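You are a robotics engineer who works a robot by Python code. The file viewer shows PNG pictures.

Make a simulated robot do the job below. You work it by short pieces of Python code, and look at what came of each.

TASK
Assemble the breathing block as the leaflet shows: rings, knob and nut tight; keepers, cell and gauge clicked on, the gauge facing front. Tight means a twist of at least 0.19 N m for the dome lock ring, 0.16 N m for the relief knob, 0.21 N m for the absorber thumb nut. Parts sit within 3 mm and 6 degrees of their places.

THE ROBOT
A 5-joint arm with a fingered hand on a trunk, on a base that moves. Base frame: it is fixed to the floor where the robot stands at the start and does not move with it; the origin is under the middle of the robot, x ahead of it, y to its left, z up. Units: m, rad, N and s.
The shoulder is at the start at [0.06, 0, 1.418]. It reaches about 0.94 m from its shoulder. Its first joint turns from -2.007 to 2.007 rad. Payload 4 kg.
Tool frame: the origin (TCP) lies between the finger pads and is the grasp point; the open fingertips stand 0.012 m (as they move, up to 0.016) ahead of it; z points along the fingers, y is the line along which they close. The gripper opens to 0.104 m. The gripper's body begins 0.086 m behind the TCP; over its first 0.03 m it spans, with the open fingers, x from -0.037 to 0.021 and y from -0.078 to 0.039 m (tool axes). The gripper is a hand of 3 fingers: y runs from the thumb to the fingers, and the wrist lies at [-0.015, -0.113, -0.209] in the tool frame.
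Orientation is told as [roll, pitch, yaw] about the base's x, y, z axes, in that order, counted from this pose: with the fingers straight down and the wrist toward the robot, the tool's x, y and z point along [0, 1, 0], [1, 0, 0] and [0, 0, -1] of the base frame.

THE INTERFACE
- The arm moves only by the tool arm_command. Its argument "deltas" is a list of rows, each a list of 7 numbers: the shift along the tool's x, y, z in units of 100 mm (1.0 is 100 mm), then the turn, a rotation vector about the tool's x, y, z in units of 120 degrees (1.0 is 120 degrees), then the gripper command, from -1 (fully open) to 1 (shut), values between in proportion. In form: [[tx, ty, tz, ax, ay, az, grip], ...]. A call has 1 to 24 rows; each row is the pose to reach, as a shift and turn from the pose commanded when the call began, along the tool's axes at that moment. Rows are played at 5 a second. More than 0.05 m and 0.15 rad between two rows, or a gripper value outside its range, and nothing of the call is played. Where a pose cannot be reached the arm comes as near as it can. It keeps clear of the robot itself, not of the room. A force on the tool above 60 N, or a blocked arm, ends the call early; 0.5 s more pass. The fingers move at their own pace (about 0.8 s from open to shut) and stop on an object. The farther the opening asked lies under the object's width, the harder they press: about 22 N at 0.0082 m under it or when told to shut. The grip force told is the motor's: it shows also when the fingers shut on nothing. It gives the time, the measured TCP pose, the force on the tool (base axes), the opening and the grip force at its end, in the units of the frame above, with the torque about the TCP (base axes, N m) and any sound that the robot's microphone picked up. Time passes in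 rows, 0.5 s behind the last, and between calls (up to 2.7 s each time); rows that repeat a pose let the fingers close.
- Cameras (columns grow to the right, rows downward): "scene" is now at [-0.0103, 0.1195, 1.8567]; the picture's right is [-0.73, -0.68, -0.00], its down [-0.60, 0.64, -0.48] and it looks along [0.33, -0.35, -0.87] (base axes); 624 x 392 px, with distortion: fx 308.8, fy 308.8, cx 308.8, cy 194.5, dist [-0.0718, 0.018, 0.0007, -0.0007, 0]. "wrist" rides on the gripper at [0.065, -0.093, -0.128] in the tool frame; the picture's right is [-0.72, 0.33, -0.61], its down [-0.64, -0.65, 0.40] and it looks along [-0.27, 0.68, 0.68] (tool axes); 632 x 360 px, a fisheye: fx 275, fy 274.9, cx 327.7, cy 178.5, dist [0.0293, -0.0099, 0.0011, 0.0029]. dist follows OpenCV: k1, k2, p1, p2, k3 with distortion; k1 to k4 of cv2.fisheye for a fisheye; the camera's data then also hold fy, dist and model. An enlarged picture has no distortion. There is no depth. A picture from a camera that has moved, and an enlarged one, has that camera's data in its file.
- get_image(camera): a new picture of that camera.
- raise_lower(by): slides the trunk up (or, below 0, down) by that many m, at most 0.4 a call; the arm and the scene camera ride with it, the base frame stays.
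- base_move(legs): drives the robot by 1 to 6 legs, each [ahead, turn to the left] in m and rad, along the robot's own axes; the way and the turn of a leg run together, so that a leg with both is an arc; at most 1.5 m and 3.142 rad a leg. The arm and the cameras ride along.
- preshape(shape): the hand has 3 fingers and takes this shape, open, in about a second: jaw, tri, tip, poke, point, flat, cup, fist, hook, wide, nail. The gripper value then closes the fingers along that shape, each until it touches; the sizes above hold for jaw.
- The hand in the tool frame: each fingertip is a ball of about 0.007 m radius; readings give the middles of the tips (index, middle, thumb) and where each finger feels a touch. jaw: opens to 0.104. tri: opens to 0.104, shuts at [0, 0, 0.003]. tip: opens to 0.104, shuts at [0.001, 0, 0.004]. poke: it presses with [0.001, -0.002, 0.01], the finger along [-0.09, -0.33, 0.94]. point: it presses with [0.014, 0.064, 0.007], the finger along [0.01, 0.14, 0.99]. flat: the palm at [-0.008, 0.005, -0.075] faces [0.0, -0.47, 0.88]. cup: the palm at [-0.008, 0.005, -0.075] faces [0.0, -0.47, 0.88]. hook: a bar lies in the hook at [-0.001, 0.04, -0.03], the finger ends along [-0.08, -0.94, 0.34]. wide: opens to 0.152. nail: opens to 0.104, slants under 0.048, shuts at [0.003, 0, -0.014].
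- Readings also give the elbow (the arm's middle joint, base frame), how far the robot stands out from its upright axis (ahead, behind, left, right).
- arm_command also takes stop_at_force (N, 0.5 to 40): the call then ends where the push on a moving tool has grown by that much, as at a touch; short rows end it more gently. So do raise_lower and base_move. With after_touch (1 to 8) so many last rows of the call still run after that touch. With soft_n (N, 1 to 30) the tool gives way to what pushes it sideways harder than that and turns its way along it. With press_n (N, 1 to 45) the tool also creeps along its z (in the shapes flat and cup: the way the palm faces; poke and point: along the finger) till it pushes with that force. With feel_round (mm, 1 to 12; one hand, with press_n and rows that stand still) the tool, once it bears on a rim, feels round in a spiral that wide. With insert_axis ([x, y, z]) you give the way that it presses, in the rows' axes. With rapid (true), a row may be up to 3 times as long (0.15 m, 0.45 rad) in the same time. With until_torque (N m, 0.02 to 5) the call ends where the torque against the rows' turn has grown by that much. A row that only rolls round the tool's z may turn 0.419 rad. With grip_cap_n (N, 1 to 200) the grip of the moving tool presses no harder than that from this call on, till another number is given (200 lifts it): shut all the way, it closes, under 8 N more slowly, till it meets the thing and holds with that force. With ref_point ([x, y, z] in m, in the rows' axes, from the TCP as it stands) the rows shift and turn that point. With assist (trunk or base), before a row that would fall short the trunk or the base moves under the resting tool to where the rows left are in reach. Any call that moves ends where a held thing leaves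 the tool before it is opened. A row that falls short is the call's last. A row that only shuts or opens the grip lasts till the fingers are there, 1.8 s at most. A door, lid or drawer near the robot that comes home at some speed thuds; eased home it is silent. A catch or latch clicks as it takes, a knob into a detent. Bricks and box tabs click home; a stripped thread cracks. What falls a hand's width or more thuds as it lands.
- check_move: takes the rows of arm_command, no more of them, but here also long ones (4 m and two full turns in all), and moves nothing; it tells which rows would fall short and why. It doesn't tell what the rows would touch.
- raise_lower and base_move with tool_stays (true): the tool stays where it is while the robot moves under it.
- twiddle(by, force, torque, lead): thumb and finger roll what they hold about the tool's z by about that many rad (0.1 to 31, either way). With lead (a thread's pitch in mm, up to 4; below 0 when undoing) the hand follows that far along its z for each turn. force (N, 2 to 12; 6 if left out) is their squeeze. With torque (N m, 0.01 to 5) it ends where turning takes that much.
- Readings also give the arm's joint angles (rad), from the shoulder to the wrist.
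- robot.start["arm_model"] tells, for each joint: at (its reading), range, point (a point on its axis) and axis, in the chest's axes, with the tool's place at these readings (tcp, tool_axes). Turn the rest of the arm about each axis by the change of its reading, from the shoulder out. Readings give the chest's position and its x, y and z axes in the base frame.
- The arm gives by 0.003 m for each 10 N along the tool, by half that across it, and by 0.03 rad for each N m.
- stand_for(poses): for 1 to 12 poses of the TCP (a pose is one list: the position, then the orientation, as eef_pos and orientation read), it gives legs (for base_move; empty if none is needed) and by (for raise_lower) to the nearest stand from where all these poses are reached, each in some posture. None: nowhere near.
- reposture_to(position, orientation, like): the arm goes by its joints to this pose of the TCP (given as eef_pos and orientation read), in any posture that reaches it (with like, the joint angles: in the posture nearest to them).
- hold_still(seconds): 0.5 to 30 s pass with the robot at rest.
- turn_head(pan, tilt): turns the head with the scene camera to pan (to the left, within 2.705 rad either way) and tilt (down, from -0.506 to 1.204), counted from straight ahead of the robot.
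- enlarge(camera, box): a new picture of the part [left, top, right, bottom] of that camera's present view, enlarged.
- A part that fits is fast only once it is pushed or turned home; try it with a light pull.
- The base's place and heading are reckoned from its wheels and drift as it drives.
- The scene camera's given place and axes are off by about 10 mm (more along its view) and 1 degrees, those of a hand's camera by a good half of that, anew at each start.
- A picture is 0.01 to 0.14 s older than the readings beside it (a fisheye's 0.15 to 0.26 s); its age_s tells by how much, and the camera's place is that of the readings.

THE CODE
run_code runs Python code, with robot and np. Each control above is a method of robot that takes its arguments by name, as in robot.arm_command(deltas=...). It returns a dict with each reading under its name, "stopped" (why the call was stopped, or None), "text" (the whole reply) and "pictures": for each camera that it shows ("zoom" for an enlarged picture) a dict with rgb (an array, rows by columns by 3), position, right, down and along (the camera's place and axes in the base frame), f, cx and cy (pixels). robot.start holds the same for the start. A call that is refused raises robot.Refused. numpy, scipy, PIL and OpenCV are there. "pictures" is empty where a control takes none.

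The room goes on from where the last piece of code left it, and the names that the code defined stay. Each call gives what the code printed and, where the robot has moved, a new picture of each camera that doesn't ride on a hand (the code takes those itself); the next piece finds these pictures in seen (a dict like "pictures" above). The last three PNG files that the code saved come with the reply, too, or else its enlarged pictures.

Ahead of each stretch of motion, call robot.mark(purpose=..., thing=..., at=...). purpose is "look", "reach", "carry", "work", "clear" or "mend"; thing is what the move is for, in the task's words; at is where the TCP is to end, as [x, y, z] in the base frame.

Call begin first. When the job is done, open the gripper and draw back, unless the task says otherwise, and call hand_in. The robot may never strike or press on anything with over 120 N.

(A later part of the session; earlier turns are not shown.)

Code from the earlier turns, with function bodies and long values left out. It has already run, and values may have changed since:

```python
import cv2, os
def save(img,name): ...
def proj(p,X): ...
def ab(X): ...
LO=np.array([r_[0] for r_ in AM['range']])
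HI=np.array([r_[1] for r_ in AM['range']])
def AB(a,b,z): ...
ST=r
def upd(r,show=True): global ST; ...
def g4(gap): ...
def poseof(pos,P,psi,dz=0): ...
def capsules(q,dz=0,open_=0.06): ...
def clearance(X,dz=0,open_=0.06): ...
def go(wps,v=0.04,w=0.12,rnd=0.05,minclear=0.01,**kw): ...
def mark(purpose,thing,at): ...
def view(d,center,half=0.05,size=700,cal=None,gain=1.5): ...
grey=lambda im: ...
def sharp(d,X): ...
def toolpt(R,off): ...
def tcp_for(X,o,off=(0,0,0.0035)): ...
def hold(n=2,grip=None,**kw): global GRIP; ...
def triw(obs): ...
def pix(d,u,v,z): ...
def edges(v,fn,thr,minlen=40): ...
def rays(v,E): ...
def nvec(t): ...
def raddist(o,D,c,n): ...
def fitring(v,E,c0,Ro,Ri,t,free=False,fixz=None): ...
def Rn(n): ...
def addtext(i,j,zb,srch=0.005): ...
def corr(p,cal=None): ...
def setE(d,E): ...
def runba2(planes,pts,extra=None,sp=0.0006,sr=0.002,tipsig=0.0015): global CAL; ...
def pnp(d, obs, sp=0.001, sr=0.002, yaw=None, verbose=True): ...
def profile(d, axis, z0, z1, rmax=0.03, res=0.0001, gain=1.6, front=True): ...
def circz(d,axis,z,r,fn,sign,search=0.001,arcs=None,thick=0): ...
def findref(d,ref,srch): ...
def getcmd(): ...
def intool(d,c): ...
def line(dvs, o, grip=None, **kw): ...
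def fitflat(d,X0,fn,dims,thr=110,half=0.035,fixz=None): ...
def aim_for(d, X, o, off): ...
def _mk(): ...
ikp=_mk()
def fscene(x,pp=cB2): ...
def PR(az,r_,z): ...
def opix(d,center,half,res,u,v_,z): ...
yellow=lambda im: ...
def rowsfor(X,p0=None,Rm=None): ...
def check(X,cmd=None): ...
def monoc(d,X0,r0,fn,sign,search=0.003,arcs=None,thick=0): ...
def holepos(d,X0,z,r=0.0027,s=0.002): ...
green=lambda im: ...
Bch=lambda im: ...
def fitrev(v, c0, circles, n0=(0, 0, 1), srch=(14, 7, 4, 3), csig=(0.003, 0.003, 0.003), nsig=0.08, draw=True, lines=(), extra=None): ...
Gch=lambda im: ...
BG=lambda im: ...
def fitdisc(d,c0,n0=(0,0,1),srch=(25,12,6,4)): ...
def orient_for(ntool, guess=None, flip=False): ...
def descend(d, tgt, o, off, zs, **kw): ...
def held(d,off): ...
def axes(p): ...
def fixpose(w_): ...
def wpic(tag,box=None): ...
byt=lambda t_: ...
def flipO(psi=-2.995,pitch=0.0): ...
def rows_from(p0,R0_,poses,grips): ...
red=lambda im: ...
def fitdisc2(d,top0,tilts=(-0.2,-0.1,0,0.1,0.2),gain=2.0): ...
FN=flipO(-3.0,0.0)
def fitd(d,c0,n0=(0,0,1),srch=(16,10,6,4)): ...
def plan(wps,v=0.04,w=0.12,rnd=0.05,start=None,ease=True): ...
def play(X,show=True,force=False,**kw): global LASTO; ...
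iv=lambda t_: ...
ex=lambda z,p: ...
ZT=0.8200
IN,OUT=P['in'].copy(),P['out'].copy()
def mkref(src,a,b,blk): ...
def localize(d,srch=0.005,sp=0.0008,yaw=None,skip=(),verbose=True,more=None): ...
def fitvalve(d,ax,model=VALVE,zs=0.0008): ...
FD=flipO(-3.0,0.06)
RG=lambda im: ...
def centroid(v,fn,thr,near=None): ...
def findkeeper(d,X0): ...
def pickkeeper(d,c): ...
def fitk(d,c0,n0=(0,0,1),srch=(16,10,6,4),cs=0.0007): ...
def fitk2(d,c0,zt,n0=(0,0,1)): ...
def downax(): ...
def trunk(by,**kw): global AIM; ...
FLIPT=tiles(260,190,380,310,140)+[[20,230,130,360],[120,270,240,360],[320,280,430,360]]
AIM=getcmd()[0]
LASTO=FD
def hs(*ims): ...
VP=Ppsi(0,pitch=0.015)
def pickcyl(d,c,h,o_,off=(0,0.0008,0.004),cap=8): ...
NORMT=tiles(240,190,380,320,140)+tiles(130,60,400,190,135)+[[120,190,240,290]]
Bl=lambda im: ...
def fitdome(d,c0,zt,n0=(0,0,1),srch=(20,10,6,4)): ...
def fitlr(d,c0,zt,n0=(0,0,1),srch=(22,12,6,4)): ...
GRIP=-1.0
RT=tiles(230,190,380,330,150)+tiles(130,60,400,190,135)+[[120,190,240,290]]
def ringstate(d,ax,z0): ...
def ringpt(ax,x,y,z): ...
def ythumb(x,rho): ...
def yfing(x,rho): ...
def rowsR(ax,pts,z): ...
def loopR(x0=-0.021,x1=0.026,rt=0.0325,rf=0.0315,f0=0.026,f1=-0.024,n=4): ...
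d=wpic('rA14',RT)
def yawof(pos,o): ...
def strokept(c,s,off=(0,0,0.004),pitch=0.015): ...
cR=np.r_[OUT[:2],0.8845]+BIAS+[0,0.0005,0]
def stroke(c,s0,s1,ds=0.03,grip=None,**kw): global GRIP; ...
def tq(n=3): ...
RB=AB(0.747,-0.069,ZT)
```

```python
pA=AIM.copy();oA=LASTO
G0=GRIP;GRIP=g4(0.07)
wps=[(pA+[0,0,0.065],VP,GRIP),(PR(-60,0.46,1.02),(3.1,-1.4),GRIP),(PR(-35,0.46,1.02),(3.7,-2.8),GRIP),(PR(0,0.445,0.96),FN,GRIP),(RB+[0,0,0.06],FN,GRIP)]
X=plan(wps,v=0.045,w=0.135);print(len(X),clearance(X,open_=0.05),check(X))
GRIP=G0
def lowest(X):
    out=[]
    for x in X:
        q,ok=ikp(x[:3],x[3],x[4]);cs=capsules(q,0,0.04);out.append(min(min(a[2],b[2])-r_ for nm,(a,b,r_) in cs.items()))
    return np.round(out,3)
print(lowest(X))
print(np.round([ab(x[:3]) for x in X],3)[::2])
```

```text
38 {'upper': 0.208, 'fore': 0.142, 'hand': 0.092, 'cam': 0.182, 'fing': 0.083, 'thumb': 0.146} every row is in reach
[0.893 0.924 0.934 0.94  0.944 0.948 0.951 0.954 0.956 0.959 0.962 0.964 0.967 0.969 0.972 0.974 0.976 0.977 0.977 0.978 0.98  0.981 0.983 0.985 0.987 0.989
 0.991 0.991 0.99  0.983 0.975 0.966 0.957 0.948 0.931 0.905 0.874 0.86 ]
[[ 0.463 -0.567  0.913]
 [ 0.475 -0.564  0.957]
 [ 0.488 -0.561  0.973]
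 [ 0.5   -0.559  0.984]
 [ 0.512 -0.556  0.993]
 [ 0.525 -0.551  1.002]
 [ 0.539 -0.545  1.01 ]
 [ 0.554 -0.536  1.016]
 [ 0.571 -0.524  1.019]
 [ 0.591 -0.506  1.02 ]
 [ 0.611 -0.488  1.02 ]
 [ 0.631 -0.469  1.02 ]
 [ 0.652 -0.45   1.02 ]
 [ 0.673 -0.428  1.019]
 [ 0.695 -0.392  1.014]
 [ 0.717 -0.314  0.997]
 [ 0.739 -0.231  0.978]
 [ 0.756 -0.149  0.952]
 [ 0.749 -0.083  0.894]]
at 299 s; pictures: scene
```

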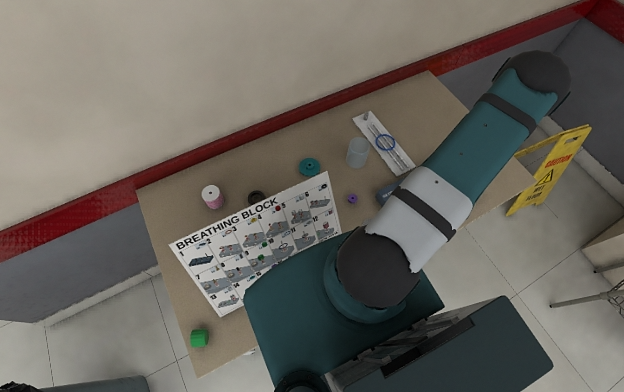

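```python
mark('clear','dome lock ring (OUT)',pA+[0,0,0.065])
hold(1,grip=g4(0.07),grip_cap_n=200)
r=play(X[:2],show=False)
mark('reach','second dome lock ring',RB+[0,0,0.013])
r=play(X[2:])
d=wpic('rB0',FLIPT);save(d['raw']['rgb'],'w.png')
v=view(d,RB+[0,0,0.01],0.05,gain=2.0);save(v['rgb'],'v.png')
```

```text
t 300.6 ab [ 0.4649 -0.5653  0.888 ] o [-0.097, -0.015, -1.305] F [0.1, 0.1, 0.4] T [-0.01, 0.01, 0.02] gap 0.0715 gf 0.1 stop None {'mean force': [-1.91, -0.26, 0.33], "joints allow a turn about the tool's z of": [0.0, 0.0]}
t 309.7 ab [ 0.7446 -0.0693  0.8799] o [0.085, -0.002, 3.078] F [0.2, 0.5, 0.8] T [-0.03, -0.02, 0.02] gap 0.0707 gf 0.1 stop None {"joints allow a turn about the tool's z of": [0.0, 0.0]}
   meas-aim mm [-2.4 -0.3 -0.1]
at 310 s; pictures: scene, w.png, v.png
```

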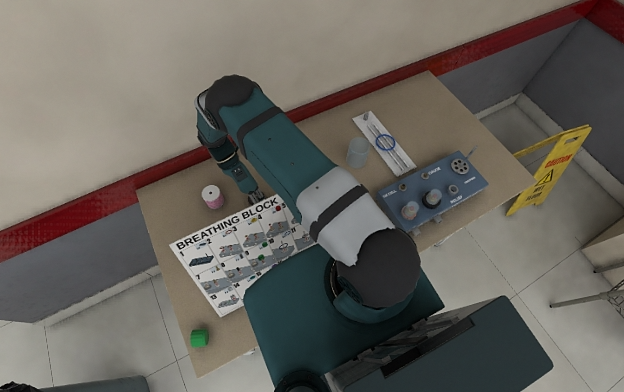

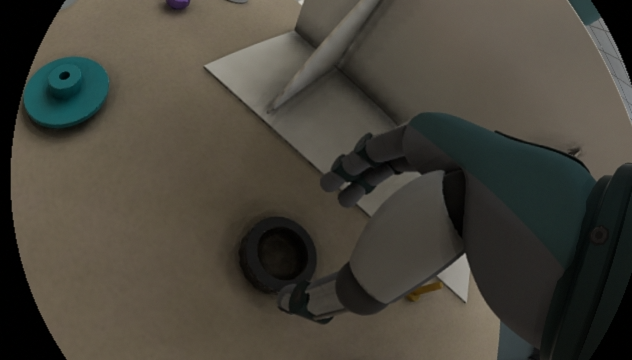

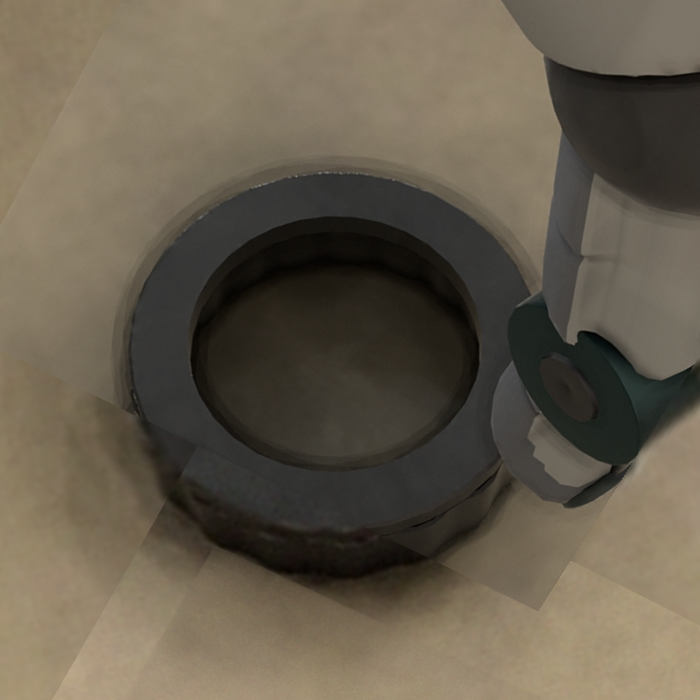

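```python
d=wpic('rB1',[[225,200,335,310]])
v=view(d,RB+[0,0,0.012],0.04,gain=2.2)
c,n,info=fitrev(v,RB+[0,0,0.017],[(0.0281,0.0,[(-50,100)],grey,0),(0.02,0.0,[(0,360)],grey,0)],srch=(30,15,5,3),csig=(0.004,0.004,0.0005),nsig=0.003)
print(ab(c),n,info);save(v['rgb'],'v.png')
v=view(d,RB+[0,0,0.012],0.04,gain=2.2)
c2,n,info=fitrev(v,c,[(0.0281,0.0,[(-50,100)],grey,0),(0.02,0.0,[(0,360)],grey,0)],srch=(10,5,3),csig=(0.004,0.004,0.005),nsig=0.02)
print(ab(c2),n,info)
```

```text
[ 0.7488 -0.0721  0.8386] [-0.0015 -0.0012  1.    ] {'inl': 0.79, 'sd': array([0.07, 0.04, 0.14]), 'nsd': array([0.002, 0.002])}
[ 0.7491 -0.0722  0.8391] [-0.0125  0.002   0.9999] {'inl': 0.85, 'sd': array([0.08, 0.05, 0.17]), 'nsd': array([0.003, 0.003])}
at 310 s; pictures: v.png
```

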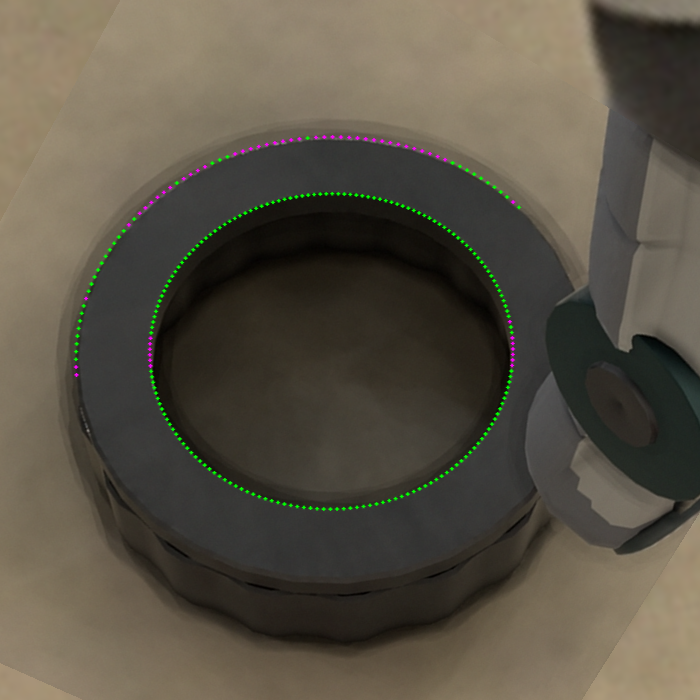

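```python
r=pickcyl(d,c,0.0092,FN,off=(0,0.0,0.004),cap=10)
print(ST.get('touch'))
d=wpic('rB2',RT);Xc=held(d,(0,0,-0.004))
v=view(d,Xc,0.045,gain=2.2)
c,n,info=fitrev(v,np.r_[Xc[:2],ZT+0.017],[(0.0281,0.0,[(50,110),(250,300)],grey,0),(0.02,0.0,[(0,360)],grey,0)],srch=(30,15,5,3),csig=(0.004,0.004,0.003),nsig=0.03)
print(ab(c),ab(n),info,intool(d,c));save(v['rgb'],'v.png')
```

```text
t 312.2 ab [ 0.7512 -0.0728  0.834 ] o [0.085, -0.001, 3.069] F [-0.7, 0.1, 0.2] T [0.02, 0.02, 0.03] gap 0.0513 gf 9.6 stop None {'mean force': [-0.09, -0.12, 0.09], 'touch': [[0.0079, 0.0271, 0.0041], [-0.0068, 0.0268, 0.0042], [0.0007, -0.0293, 0.0025]], "joints allow a turn about the tool's z of": [0.0, 0.0]}
[[0.0092, 0.0324, 0.0049], [-0.0086, 0.0321, 0.0039], [-0.0002, -0.0352, 0.0036]]
[[0.0079, 0.0271, 0.0041], [-0.0068, 0.0268, 0.0042], [0.0007, -0.0293, 0.0025]]
[ 0.7531 -0.0721  0.8394] [-0.0088 -0.0065  0.9999] {'inl': 0.67, 'sd': array([0.1 , 0.06, 0.16]), 'nsd': array([0.003, 0.002])} [ 0.0012 -0.0034 -0.0053]
at 312 s; pictures: scene, v.png
```

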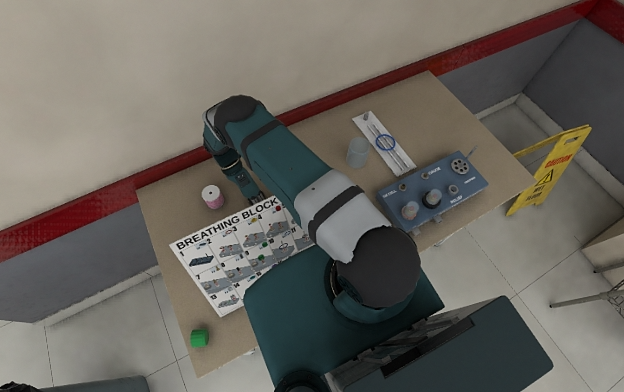

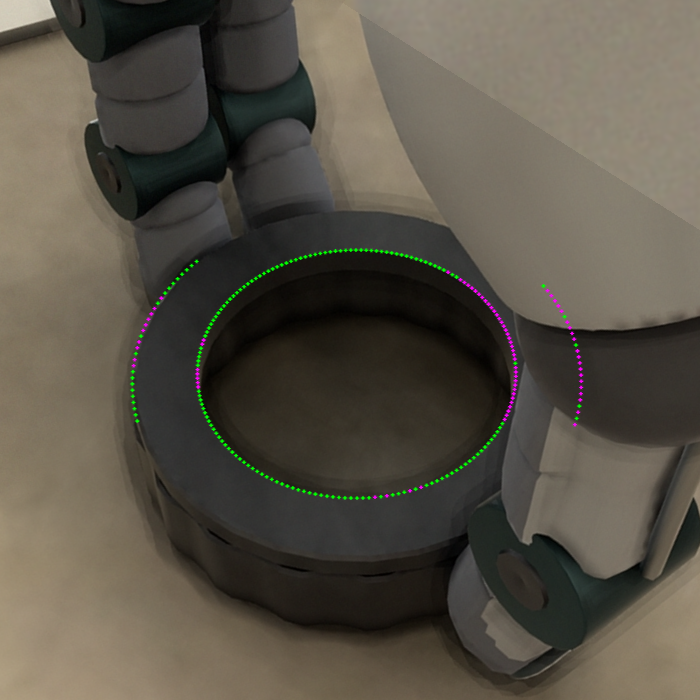

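```python
offB=np.array([0.0,-0.0015,-0.004])
tI=tcp_for(np.r_[IN[:2],0.958],FN,offB)
mark('carry','second dome lock ring',tcp_for(np.r_[IN[:2],0.899],FN,offB))
wps=[(AIM+[0,0,0.09],FN,GRIP),(PR(-18,0.44,0.975),FN,GRIP),(PR(-42,0.41,0.98),FN,GRIP),(tI+[0,0,0.012],FN,GRIP),(tI,FN,GRIP)]
X=plan(wps,v=0.04);print(len(X),clearance(X,open_=0.04),check(X))
r=play(X)
d=wpic('rB3',FLIPT+[[225,200,335,310]]);save(d['raw']['rgb'],'w.png')
x=localize(d,skip=('in','out'))
```

```text
18 {'upper': 0.184, 'fore': 0.129, 'hand': 0.091, 'cam': 0.186, 'fing': 0.087, 'thumb': 0.151} every row is in reach
t 316.4 ab [ 0.4632 -0.4766  0.9541] o [0.086, 0.001, 1.758] F [0.5, 0.3, -0.8] T [-0.01, 0.04, 0.01] gap 0.0493 gf 10.3 stop None {'touch': [[0.008, 0.0258, 0.0041], [-0.0075, 0.0257, 0.0036], [0.001, -0.0292, 0.0034]], "joints allow a turn about the tool's z of": [0.0, 0.0]}
   meas-aim mm [ 2.2 -1.8  0.1]
pnp rB3 n 5 rot [0.2 0.3 0.9] shift ab [-0.85  0.17 -1.46] res med/max 0.06 0.08
  used [0, 1, 2, 10, 11]
at 316 s; pictures: scene, w.png
```

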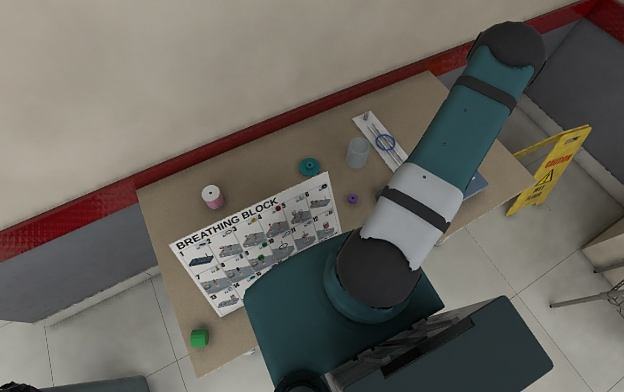

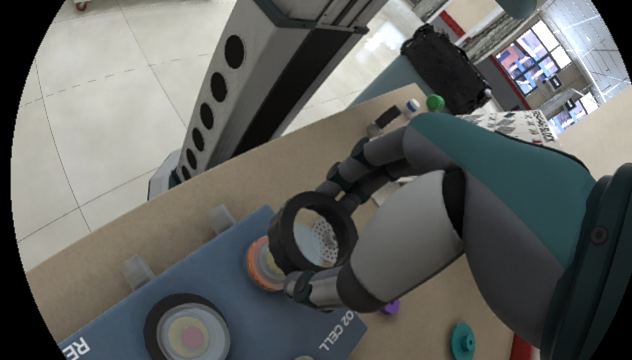

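```python
d=wpic('rB4',FLIPT+[[235,215,315,300]]);x=localize(d,skip=('in','out'))
Xc=held(d,offB)
v=view(d,Xc,0.045,gain=2.0)
c,n,info=fitrev(v,Xc,[(0.0281,0.0,[(-20,110)],grey,0),(0.02,0.0,[(-30,230)],grey,0)],srch=(20,10,5,3),csig=(0.003,0.003,0.003),nsig=0.03)
print(ab(c),ab(n),info,intool(d,c));save(v['rgb'],'v.png')
v2=view(d,np.r_[IN[:2],0.89],0.045,gain=1.5)
for r_,z_ in ((0.023,0.8805),(0.0195,0.927),(0.0195,0.89)):
    t=np.linspace(0,6.28,80);uv=proj(v2,np.stack([IN[0]+r_*np.cos(t),IN[1]+r_*np.sin(t),0*t+z_],1))
    for p_ in uv: cv2.circle(v2['rgb'],(int(p_[0]),int(p_[1])),1,(0,255,0),-1)
save(v2['rgb'],'v2.png')
```

```text
pnp rB4 n 5 rot [0.2 0.3 0.9] shift ab [-0.85  0.17 -1.46] res med/max 0.06 0.08
  used [0, 1, 2, 10, 11]
[ 0.4613 -0.4771  0.9579] [0.0168 0.0137 0.9998] {'inl': 0.81, 'sd': array([0.05, 0.22, 0.3 ]), 'nsd': array([0.003, 0.004])} [ 0.0012 -0.0021 -0.0051]
at 316 s; pictures: v.png, v2.png
```

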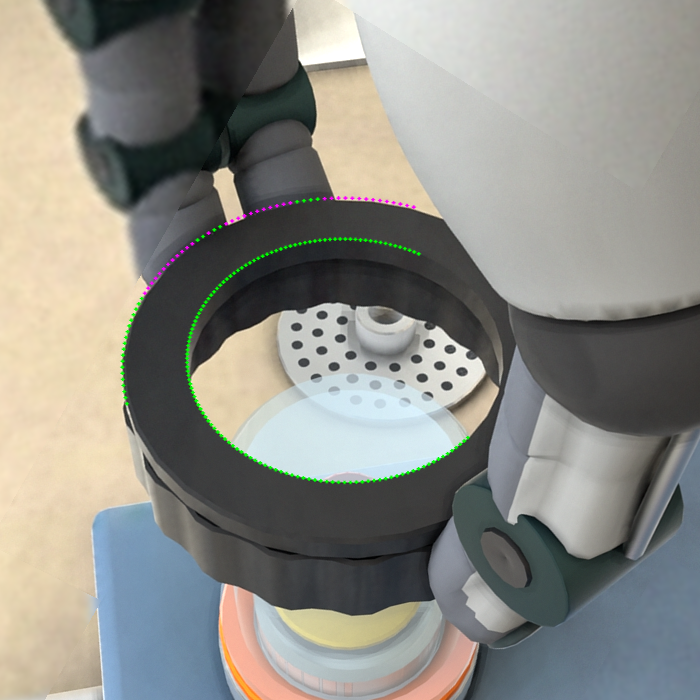

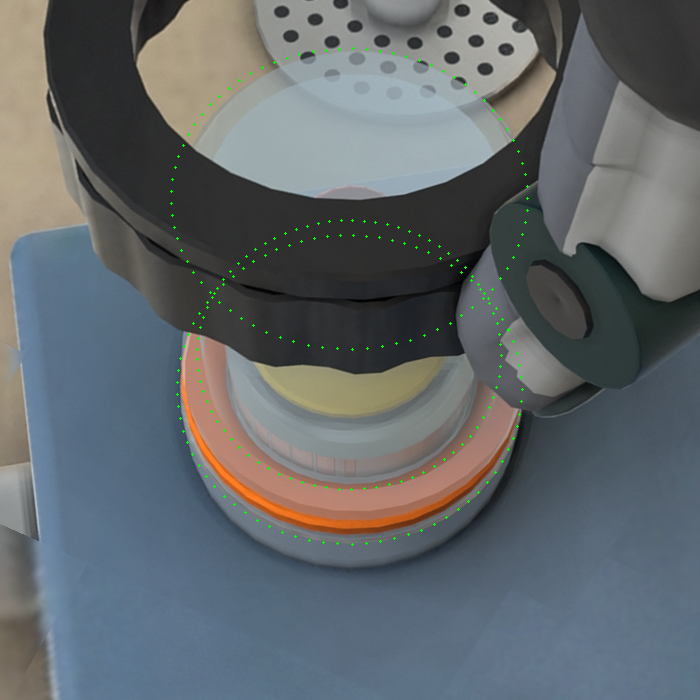

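```python
offB=np.array([0.001,-0.0017,-0.0047])
r=descend(d,IN,FN,offB,[0.948,0.940,0.934],stop_at_force=4)
d=wpic('rB5',FLIPT+[[235,215,315,300]]);x=localize(d,skip=('in','out'))
Xc=held(d,offB)
v=view(d,Xc,0.04,gain=1.8)
c,n,info=fitrev(v,Xc,[(0.0281,0.0,[(40,110)],grey,0),(0.02,0.0,[(-30,230)],grey,0)],srch=(20,10,5,3),csig=(0.003,0.003,0.003),nsig=0.03)
print(ab(c),ab(n),info,intool(d,c),'off axis mm',ab(c-IN)*1000,ab(Xc-IN)*1000)
for r_,z_ in ((0.0195,0.925),(0.0175,0.927)):
    t=np.linspace(0,6.28,60);uv=proj(v,np.stack([IN[0]+r_*np.cos(t),IN[1]+r_*np.sin(t),0*t+z_],1))
    for p_ in uv: cv2.circle(v['rgb'],(int(p_[0]),int(p_[1])),1,(255,0,0),-1)
save(v['rgb'],'v.png')
```

```text
t 317.7 ab [ 0.463  -0.4745  0.931 ] o [0.088, 0.002, 1.756] F [-0.8, 0.5, 0.0] T [0.0, 0.02, -0.01] gap 0.0482 gf 10.0 stop None {'touch': [[0.0089, 0.0266, 0.0035], [-0.007, 0.0261, 0.004], [0.0003, -0.0291, 0.0028]], "joints allow a turn about the tool's z of": [0.0, 0.0]}
   meas-aim mm [ 1.6 -0.2  0.5]
pnp rB5 n 4 rot [-0.3 -0.1  0. ] shift ab [-0.72 -0.14  2.44] res med/max 0.05 0.06
  used [1, 2, 10, 11]
[ 0.4612 -0.4768  0.9378] [0.0072 0.0064 1.    ] {'inl': 0.91, 'sd': array([0.05, 0.22, 0.3 ]), 'nsd': array([0.003, 0.004])} [ 0.0012 -0.0019 -0.0048] off axis mm [-0.6503 -0.6712 42.5138] [-0.5434 -0.4293 42.4272]
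at 318 s; pictures: scene, v.png
```

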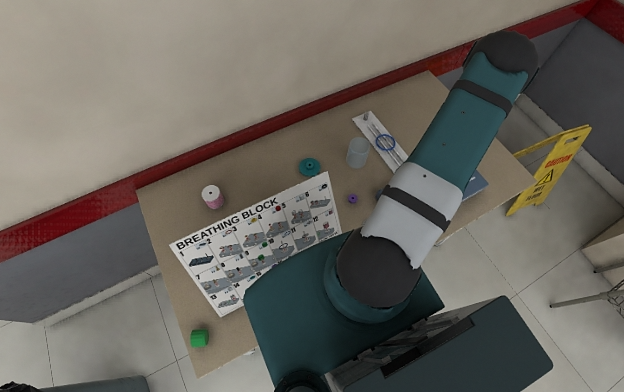

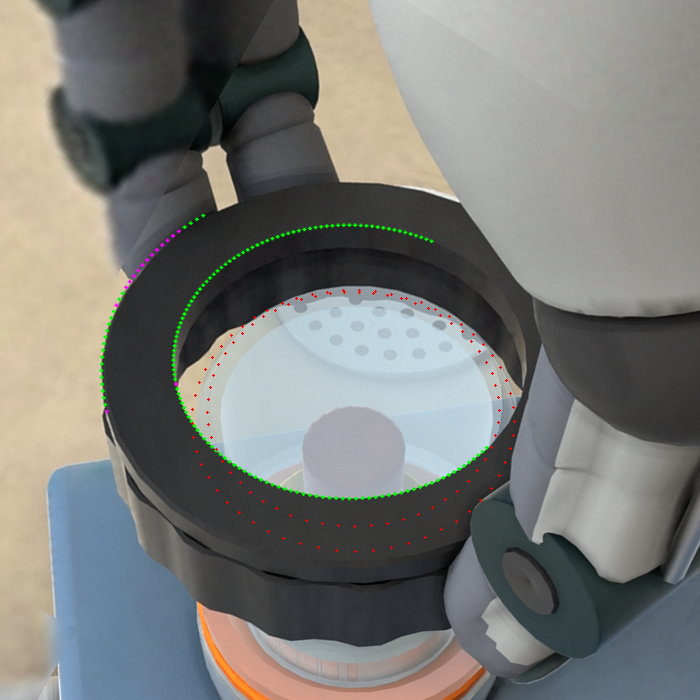

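```python
a0=aim_for(d,np.r_[IN[:2],0.93],FN,offB)
print(ab(a0-AIM)*1000)
zs=[0.924,0.918,0.912,0.906,0.901,0.8975,0.895,0.893]
r=play(np.array([np.r_[a0[:2],z_,FN,GRIP] for z_ in zs]),stop_at_force=3)
print(ST['fingertips'])
d=wpic('rB6',FLIPT+[[235,215,315,300]]);x=localize(d,skip=('in','out'))
Xc=held(d,offB)
v=view(d,Xc,0.04,gain=1.8)
c,n,info=fitrev(v,Xc,[(0.0281,0.0,[(40,110)],grey,0),(0.02,0.0,[(100,230)],grey,0)],srch=(20,10,5,3),csig=(0.003,0.003,0.003),nsig=0.03)
print(ab(c),ab(n),info,intool(d,c),'off axis mm',ab(c-IN)*1000,ab(Xc-IN)*1000);save(v['rgb'],'v.png')
```

```text
[ 0.5379  0.4404 -7.7116]
t 320.0 ab [ 0.463  -0.4736  0.8974] o [0.086, 0.003, 1.758] F [2.3, -1.7, 0.7] T [-0.03, 0.0, -0.02] gap 0.0483 gf 10.1 stop stopped in row 8: the force on the tool changed by as much as was asked; the commanded pose now lies on the row's line, as far along as the tool got {'touch': [[0.0091, 0.0258, 0.0033], [-0.0078, 0.0264, 0.0049], [0.0016, -0.0302, 0.0028]], "joints allow a turn about the tool's z of": [0.0, 0.0], 'stopped in row 8': "the force on the tool changed by as much as was asked; the commanded pose now lies on the row's line, as far along as the tool got"}
   meas-aim mm [1.1 0.3 4.4]
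[[0.0087, 0.0317, 0.004], [-0.0093, 0.03, 0.0035], [-0.0003, -0.0359, 0.004]]
pnp rB6 n 3 rot [-0.  -0.  -0.1] shift ab [ 0.32 -0.32 -0.06] res med/max 0.01 0.01
  used [0, 1, 2]
[ 0.4613 -0.4752  0.9015] [0.015  0.0135 0.9998] {'inl': 0.92, 'sd': array([0.07, 0.49, 0.78]), 'nsd': array([0.011, 0.005])} [ 0.0014 -0.0021 -0.0041] off axis mm [-0.5462  0.9534  6.2103] [-0.2758  1.4548  6.7765]
at 320 s; pictures: scene, v.png
```

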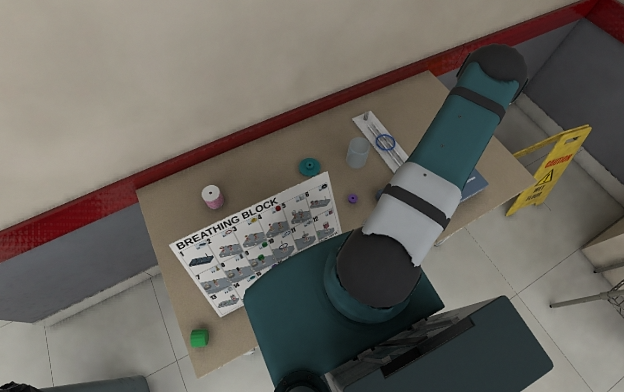

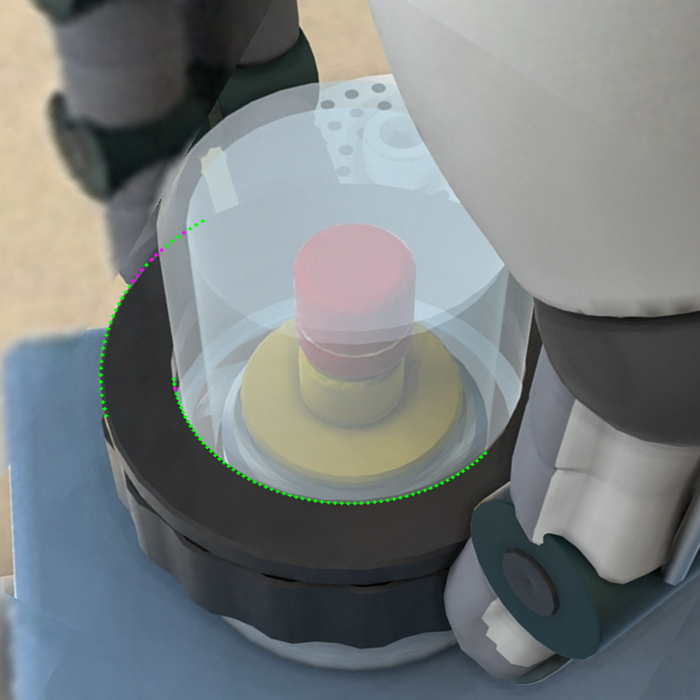

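```python
print(AIM)
r=line([(0.0012,-0.0009,0),(0.0012,-0.0009,-0.002),(0.0012,-0.0009,-0.004),(0.0012,-0.0009,-0.0055)],FN,stop_at_force=5)
print(ST['fingertips'])
d=wpic('rB7',FLIPT+[[235,215,315,300]]);x=localize(d,skip=('in','out'))
Xc=held(d,offB)
v=view(d,Xc,0.04,gain=1.8)
c,n,info=fitrev(v,Xc,[(0.0281,0.0,[(40,110)],grey,0),(0.02,0.0,[(100,230)],grey,0)],srch=(20,10,5,3),csig=(0.003,0.003,0.003),nsig=0.03)
print(ab(c),ab(n),info,intool(d,c),'off axis mm',ab(c-IN)*1000,ab(Xc-IN)*1000);save(v['rgb'],'v.png')
```

```text
[ 0.3695 -0.5484  0.8987]
t 321.3 ab [ 0.4646 -0.4727  0.8971] o [0.092, 0.005, 1.759] F [-0.1, 0.4, 2.3] T [-0.07, 0.03, -0.01] gap 0.0484 gf 10.0 stop stopped in row 4: the force on the tool changed by as much as was asked; the commanded pose now lies on the row's line, as far along as the tool got {'touch': [[0.0085, 0.0247, 0.0039], [-0.0069, 0.0257, 0.0033], [0.0014, -0.0295, 0.0036]], "joints allow a turn about the tool's z of": [0.0, 0.0], 'stopped in row 4': "the force on the tool changed by as much as was asked; the commanded pose now lies on the row's line, as far along as the tool got"}
   meas-aim mm [1.6 1.5 3.9]
[[0.0087, 0.0317, 0.004], [-0.0093, 0.03, 0.0035], [0.0005, -0.034, 0.0028]]
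pnp rB7 n 3 rot [ 0.   0.3 -0. ] shift ab [-1.35 -0.22 -1.07] res med/max 0.03 0.03
  used [0, 1, 2]
[ 0.4623 -0.4752  0.9021] [-0.0029 -0.01    0.9999] {'inl': 0.92, 'sd': array([0.07, 0.52, 0.83]), 'nsd': array([0.012, 0.005])} [ 0.0016 -0.0019 -0.0053] off axis mm [0.4484 0.9134 6.8008] [0.9354 1.3069 6.18  ]
at 321 s; pictures: scene, v.png
```

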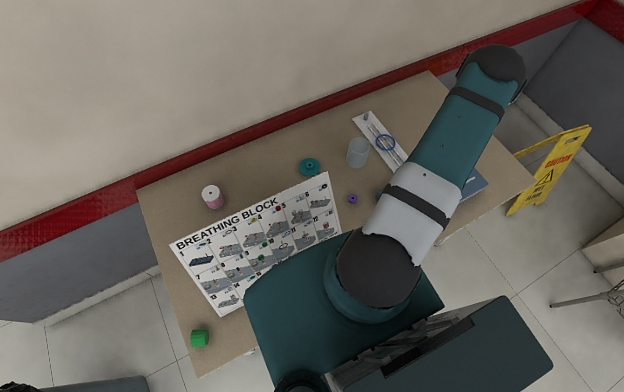

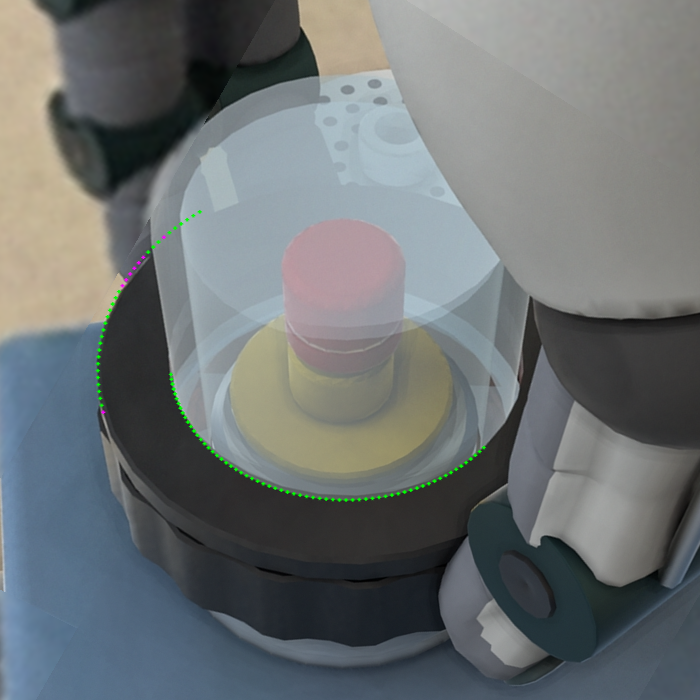

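```python
d=wpic('rB8',FLIPT+[[235,215,315,300],[215,190,355,320]]);x=localize(d,skip=('in','out'))
def drawc(v,c,r_,col=(0,255,0),n=72):
    t=np.linspace(0,2*np.pi,n,endpoint=False);uv=proj(v,np.stack([c[0]+r_*np.cos(t),c[1]+r_*np.sin(t),0*t+c[2]],1))
    for p_ in uv: cv2.circle(v['rgb'],(int(p_[0]*16),int(p_[1]*16)),16,col,-1,cv2.LINE_AA,4)
v=view(d,np.r_[IN[:2],0.892],0.04,gain=1.8)
drawc(v,np.r_[IN[:2],0.8705],0.023);drawc(v,np.r_[IN[:2],0.8985],0.020,(255,0,0));drawc(v,np.r_[IN[:2],0.880],0.028,(255,255,0));drawc(v,np.r_[IN[:2],0.8953],0.0145,(0,0,255))
dA=byt('rA10');v2=view(dA,np.r_[OUT[:2],0.892],0.04,gain=1.8)
drawc(v2,np.r_[OUT[:2],0.8705],0.023);drawc(v2,np.r_[OUT[:2],0.8985],0.020,(255,0,0));drawc(v2,np.r_[OUT[:2],0.880],0.028,(255,255,0));drawc(v2,np.r_[OUT[:2],0.8953],0.0145,(0,0,255))
save(hs(v['rgb'],v2['rgb']),'v.png')
```

```text
pnp rB8 n 3 rot [ 0.   0.3 -0. ] shift ab [-1.35 -0.22 -1.07] res med/max 0.03 0.03
  used [0, 1, 2]
at 321 s; pictures: v.png
```

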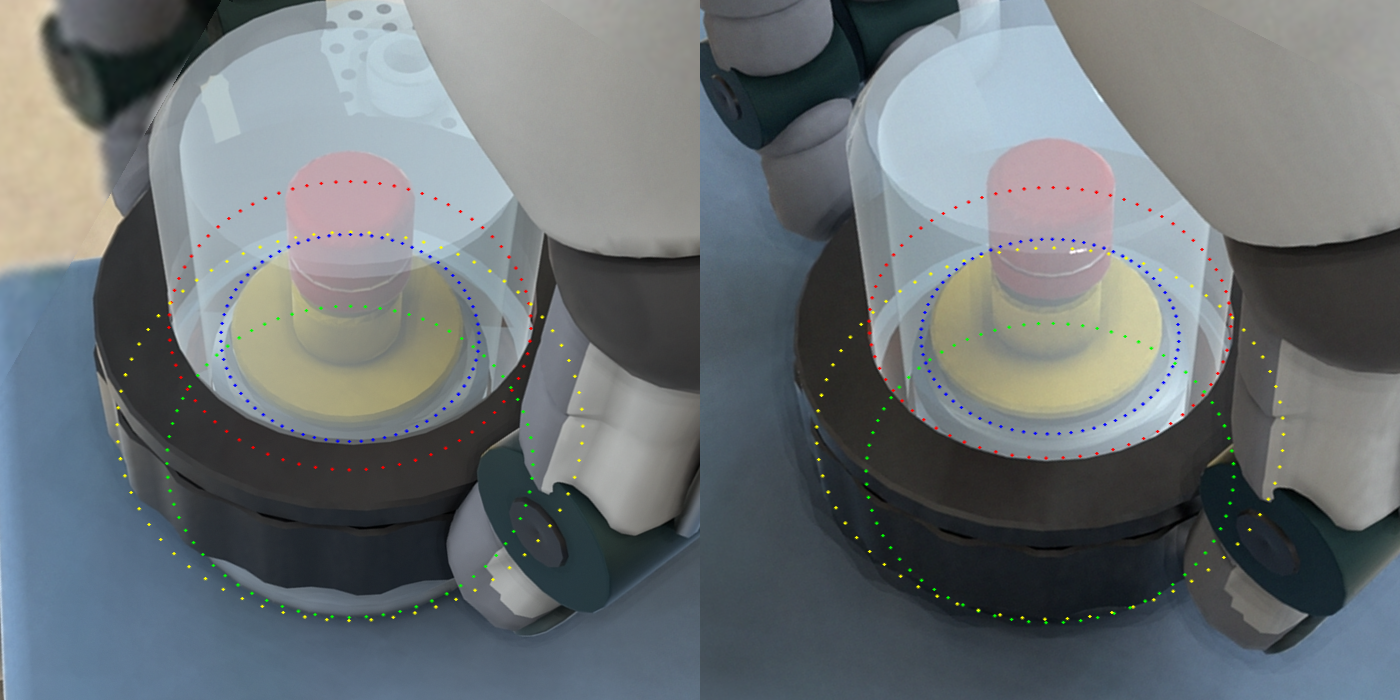

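```python
print(AIM, ST['eef_pos'])
sh=(AB(-0.0005,-0.0015,0)-AB(0,0,0))
r=line([sh*0.6+[0,0,0.0012],sh+[0,0,0.0],sh+[0,0,-0.002],sh+[0,0,-0.004],sh+[0,0,-0.006]],FN,stop_at_force=6)
print(ST['fingertips'])
d=wpic('rB9',FLIPT+[[235,215,315,300],[215,190,355,320]]);x=localize(d,skip=('in','out'))
v=view(d,np.r_[IN[:2],0.892],0.04,gain=1.8)
drawc(v,np.r_[IN[:2],0.8705],0.023);drawc(v,np.r_[IN[:2],0.8985],0.020,(255,0,0));drawc(v,np.r_[IN[:2],0.880],0.028,(255,255,0));drawc(v,np.r_[IN[:2],0.8953],0.0145,(0,0,255))
save(v['rgb'],'v.png')
```

```text
[ 0.3709 -0.5496  0.8967] [0.3725, -0.5482, 0.8971]
t 323.0 ab [ 0.4646 -0.4756  0.8945] o [0.085, -0.005, 1.761] F [2.7, 0.3, 2.2] T [0.08, 0.01, -0.02] gap 0.0484 gf 9.8 stop stopped in row 5: the force on the tool changed by as much as was asked; the commanded pose now lies on the row's line, as far along as the tool got {'touch': [[0.0093, 0.0267, 0.0036], [-0.0069, 0.0265, 0.0035], [0.0013, -0.0291, 0.0033]], "joints allow a turn about the tool's z of": [0.0, 0.0], 'stopped in row 5': "the force on the tool changed by as much as was asked; the commanded pose now lies on the row's line, as far along as the tool got"}
   meas-aim mm [1.8 0.2 3.8]
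[[0.0087, 0.0317, 0.004], [-0.0093, 0.03, 0.0035], [0.0005, -0.034, 0.0028]]
pnp rB9 n 3 rot [ 0.   0.3 -0. ] shift ab [-1.25 -0.32 -0.96] res med/max 0.02 0.04
  used [0, 1, 2]
at 323 s; pictures: scene, v.png
```

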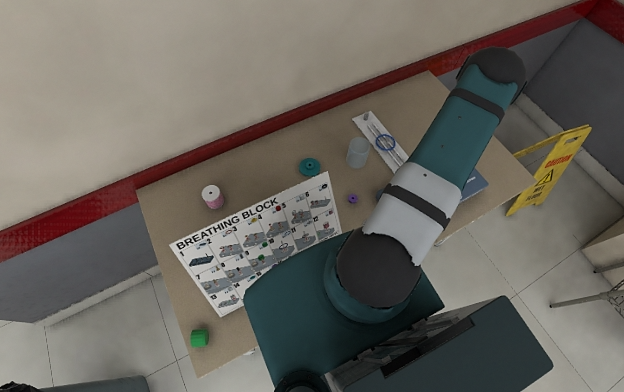

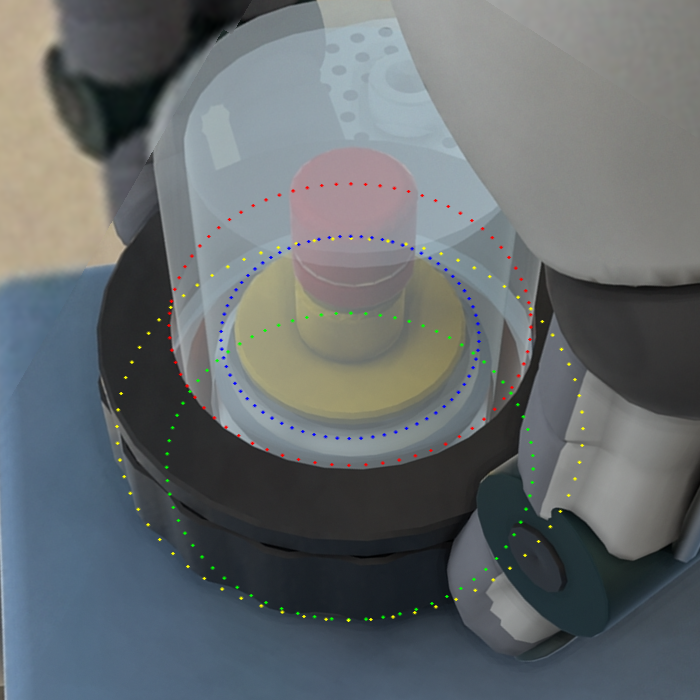

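```python
R_=poseof(AIM,*FN)[0]
cB=AIM+R_@np.array([0.0003,-0.001,0.0037])+[0.0007,0,0];print(ab(cB),ab(cB-IN)*1000)
def rowsL(c,pts,z,o):
    X=[]
    for x,y in pts:
        c_=np.r_[c[:2],z-0.004];R_=poseof(c_,*o)[0]
        X.append(np.r_[tcp_for(c_+R_[:,0]*[1,1,0]*x+R_[:,1]*[1,1,0]*y,o,(0,0,0.004)),o,GRIP])
    return np.array(X)
mark('work','second dome lock ring',np.r_[cB[:2],0.893])
hold(1,grip=g4(0.058),grip_cap_n=200);print(ST['fingertips'])
p1,q1=loopR(x0=-0.024,x1=0.026,rt=0.0325,rf=0.0315,f0=0.021,f1=-0.026)
p2,q2=loopR(x0=-0.025,x1=0.026,rt=0.030,rf=0.029,f0=0.021,f1=-0.026)
lpB=[(-0.030,0.002)]+p2+[(0.028,0.003)]+q2
first=[(0.0,0.002)]+p1[3:]+[(0.028,0.003)]+q1
X=np.vstack([rowsL(cB,first,0.894,FN),rowsL(cB,lpB,0.8935,FN)])
r=play(X)
d=wpic('rB10',FLIPT+[[215,190,355,320]]);x=localize(d,skip=('in','out'));c,n,v=ringstate(d,IN,0.897);save(v['rgb'],'v.png')
```

```text
[ 0.4632 -0.4769  0.89  ] [ 1.3794 -0.8139 -5.2993]
t 324.0 ab [ 0.4642 -0.476   0.894 ] o [0.085, -0.003, 1.761] F [-0.8, 0.1, -0.6] T [-0.04, 0.01, 0.04] gap 0.0578 gf 0.1 stop None {'mean force': [1.08, 0.57, 1.15], "joints allow a turn about the tool's z of": [0.0, 0.0]}
[[0.009, 0.0366, 0.0046], [-0.0087, 0.0357, 0.0038], [-0.0001, -0.0379, 0.0037]]
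t 328.7 ab [ 0.4921 -0.4767  0.8936] o [0.086, -0.002, 1.825] F [-0.2, 5.2, -0.3] T [-0.01, -0.05, -0.11] gap 0.0598 gf 0.0 stop None {'touch': [[0.0105, 0.0356, 0.0047], None, None], "joints allow a turn about the tool's z of": [0.0, 0.0]}
   meas-aim mm [-0.2  2.6  0.1]
localize failed ['o2port']
ring top [ 1.53 -0.98] 0.8981 [0.007 0.012 1.   ] 0.86
at 329 s; pictures: scene, v.png
```

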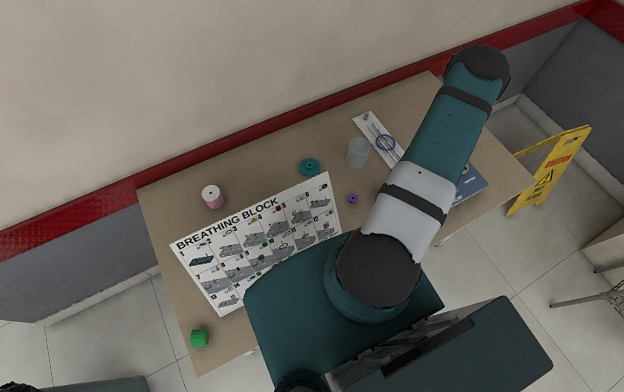

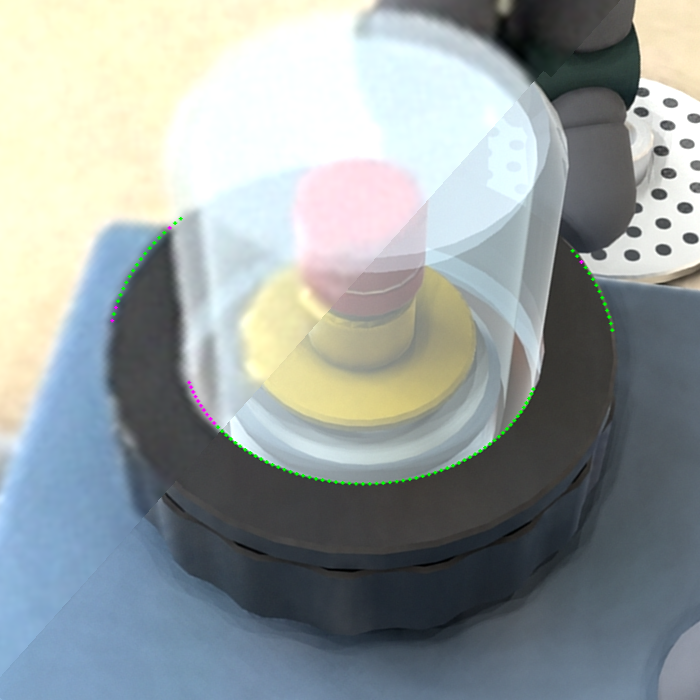

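```python
cB2=cB+poseof(AIM,*FN)[0][:,1]*[1,1,0]*0.0008
X=np.vstack([rowsL(cB2,lpB,z_,FN) for z_ in (0.8925,0.8915,0.8905,0.8895)])
r=play(X)
d=wpic('rB11',FLIPT+[[195,170,335,300]]);x=localize(d,skip=('in','out'));c,n,v=ringstate(d,IN,0.893);save(v['rgb'],'v.png')
```

```text
t 339.3 ab [ 0.4903 -0.4752  0.8892] o [0.086, 0.0, 1.823] F [1.5, 6.0, -1.1] T [-0.02, -0.01, -0.17] gap 0.0585 gf 0.1 stop None {'touch': [[0.0116, 0.036, 0.0037], None, None], "joints allow a turn about the tool's z of": [0.0, 0.0]}
   meas-aim mm [-1.7  3.5 -0.3]
localize failed ['o2port']
ring top [ 2.15 -1.14] 0.8929 [0.002 0.006 1.   ] 0.9
at 339 s; pictures: scene, v.png
```

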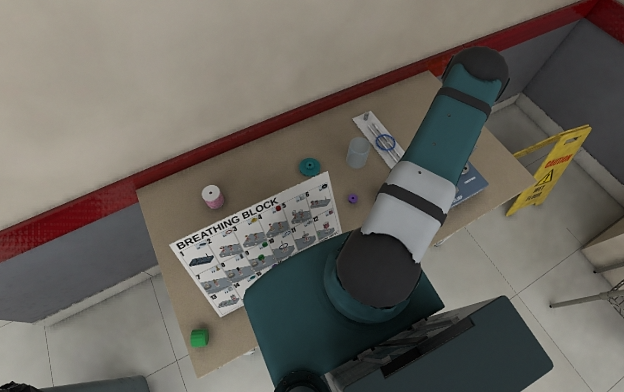

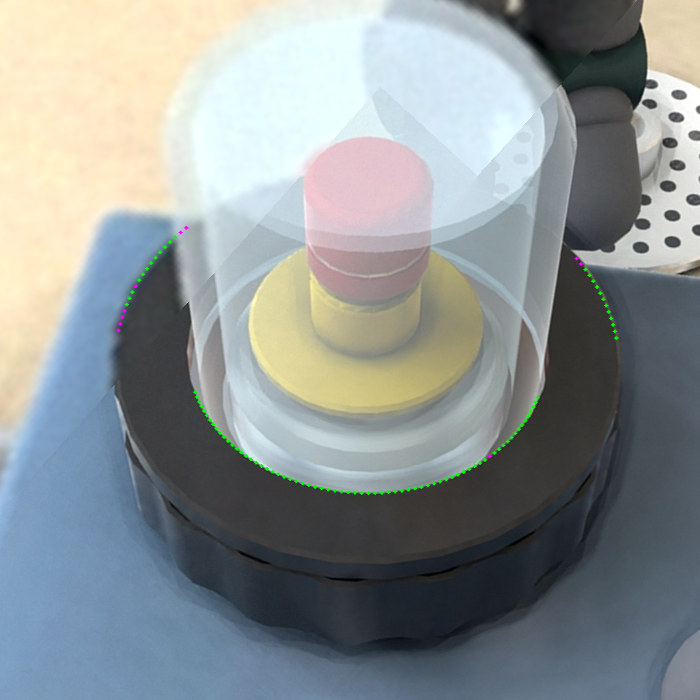

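```python
cS=np.r_[cB[:2],0.8845]
pS=tcp_for(cS,FN,(0,0,0.004))
mark('work','second dome lock ring',pS)
r=go([(rowsL(cB2,[(-0.017,0.0)],0.889,FN)[0,:3],FN,g4(0.064)),(pS,FN,g4(0.064))],v=0.015,rnd=0.01,show=False)
hold(1,grip=1.0);print(ST['fingertips'])
def strokeF(c,p0,p1,dp=0.04,off=(0,0,0.004),**kw):
    n=int(np.ceil(abs(p1-p0)/dp));X=[]
    for ps in np.linspace(p0,p1,n+1)[1:]:
        o_=flipO(ps);X.append(np.r_[tcp_for(c,o_,off),o_,GRIP])
    r=play(np.array(X),**kw);print('   tips',ST['fingertips']);return r
r=strokeF(cS,-3.0,-2.80,until_torque=0.35)
tq(2)
save(d['raw']['rgb'][:8,:8],'v.png')
```

```text
t 341.5 ab [ 0.4632 -0.4776  0.8894] o [0.088, 0.0, 1.755] F [-0.3, -0.4, -0.4] T [0.0, 0.0, 0.02] gap 0.0514 gf 22.3 stop None {'mean force': [0.09, 0.42, 0.1], 'touch': [[0.0067, 0.0285, 0.0042], [-0.0082, 0.0282, 0.0039], [-0.0007, -0.028, 0.0027]], "joints allow a turn about the tool's z of": [0.0, 0.0]}
[[0.0093, 0.033, 0.0039], [-0.0092, 0.0321, 0.0036], [-0.0002, -0.0339, 0.0032]]
t 343.0 ab [ 0.4638 -0.4776  0.8877] o [0.207, 0.002, 1.622] F [-1.4, 2.4, 0.4] T [0.03, -0.06, 0.08] gap 0.0468 gf 22.5 stop None {'touch': [[0.0078, 0.0283, 0.0029], [-0.0072, 0.0284, 0.0042], [0.0006, -0.028, 0.0026]], "joints allow a turn about the tool's z of": [0.0, 0.0]}
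   meas-aim mm [-0.2 -0.9 -0.7]
   tips [[0.0091, 0.0321, 0.0037], [-0.0077, 0.032, 0.0037], [-0.0003, -0.0321, 0.0035]]
[[0.05, -0.08, -0.03], [0.02, -0.11, -0.01]] [ 0.035 -0.095 -0.02 ] [0.38, 2.7, 0.3] [0.5, 3.4, -0.3]
at 344 s; pictures: scene, v.png
```

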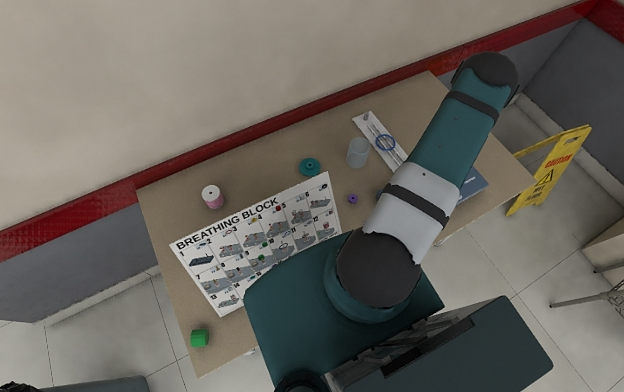

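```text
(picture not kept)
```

```python
r=strokeF(cS,-2.80,-2.56,dp=0.04,until_torque=0.3)
print(LASTO);tq(2)
save(d['raw']['rgb'][:8,:8],'v.png')
```

```text
t 346.1 ab [ 0.4642 -0.4771  0.8875] o [0.373, 0.002, 1.456] F [-3.1, -0.1, 0.8] T [0.0, -0.15, 0.05] gap 0.0468 gf 21.9 stop None {'touch': [[0.0067, 0.0273, 0.0033], [-0.01, 0.0266, 0.0031], [0.0007, -0.0282, 0.0034]], "joints allow a turn about the tool's z of": [0.0, 0.0]}
   meas-aim mm [-0.5 -0.3 -0.7]
   tips [[0.0091, 0.0321, 0.0037], [-0.009, 0.0307, 0.0026], [0.0013, -0.0329, 0.0026]]
(np.float64(3.875496674640393), np.float64(-2.56))
[[0.01, -0.19, 0.02], [-0.01, -0.17, 0.05]] [ 0.    -0.18   0.035] [-2.59, -1.03, 0.09] [-2.6, -1.1, -0.3]
at 347 s; pictures: scene, v.png
```

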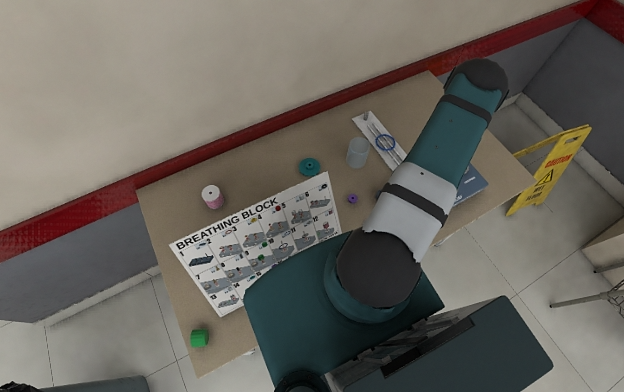

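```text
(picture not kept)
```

```python
hold(1,grip=g4(0.060))
GRIP=g4(0.058)
X0=plan([(rowsL(cB2,[(-0.021,0.004)],0.889,FN)[0,:3],FN,GRIP)],v=0.012,w=0.12,ease=False)
X=np.vstack([X0,rowsL(cB2,lpB[1:],0.889,FN)])
r=play(X)
d=wpic('rB12',[[195,170,335,300],[195,220,335,350]]);c,n,v=ringstate(d,IN,0.893);save(v['rgb'],'v.png')
```

```text
t 348.4 ab [ 0.4644 -0.4754  0.8884] o [0.378, 0.006, 1.456] F [0.3, -0.3, 0.2] T [0.02, -0.02, -0.05] gap 0.0605 gf 0.0 stop None {'mean force': [-0.44, -0.05, 0.31], "joints allow a turn about the tool's z of": [0.0, 0.0]}
t 351.9 ab [ 0.4911 -0.4762  0.8879] o [0.089, -0.005, 1.824] F [0.5, 4.6, 0.2] T [0.02, 0.01, -0.08] gap 0.06 gf 0.0 stop None {'touch': [[0.0113, 0.0363, 0.0046], None, None], "joints allow a turn about the tool's z of": [0.0, 0.0]}
   meas-aim mm [-0.9  2.5 -1.1]
ring top [ 2.53 -0.52] 0.8932 [0.011 0.016 1.   ] 0.91
at 352 s; pictures: scene, v.png
```

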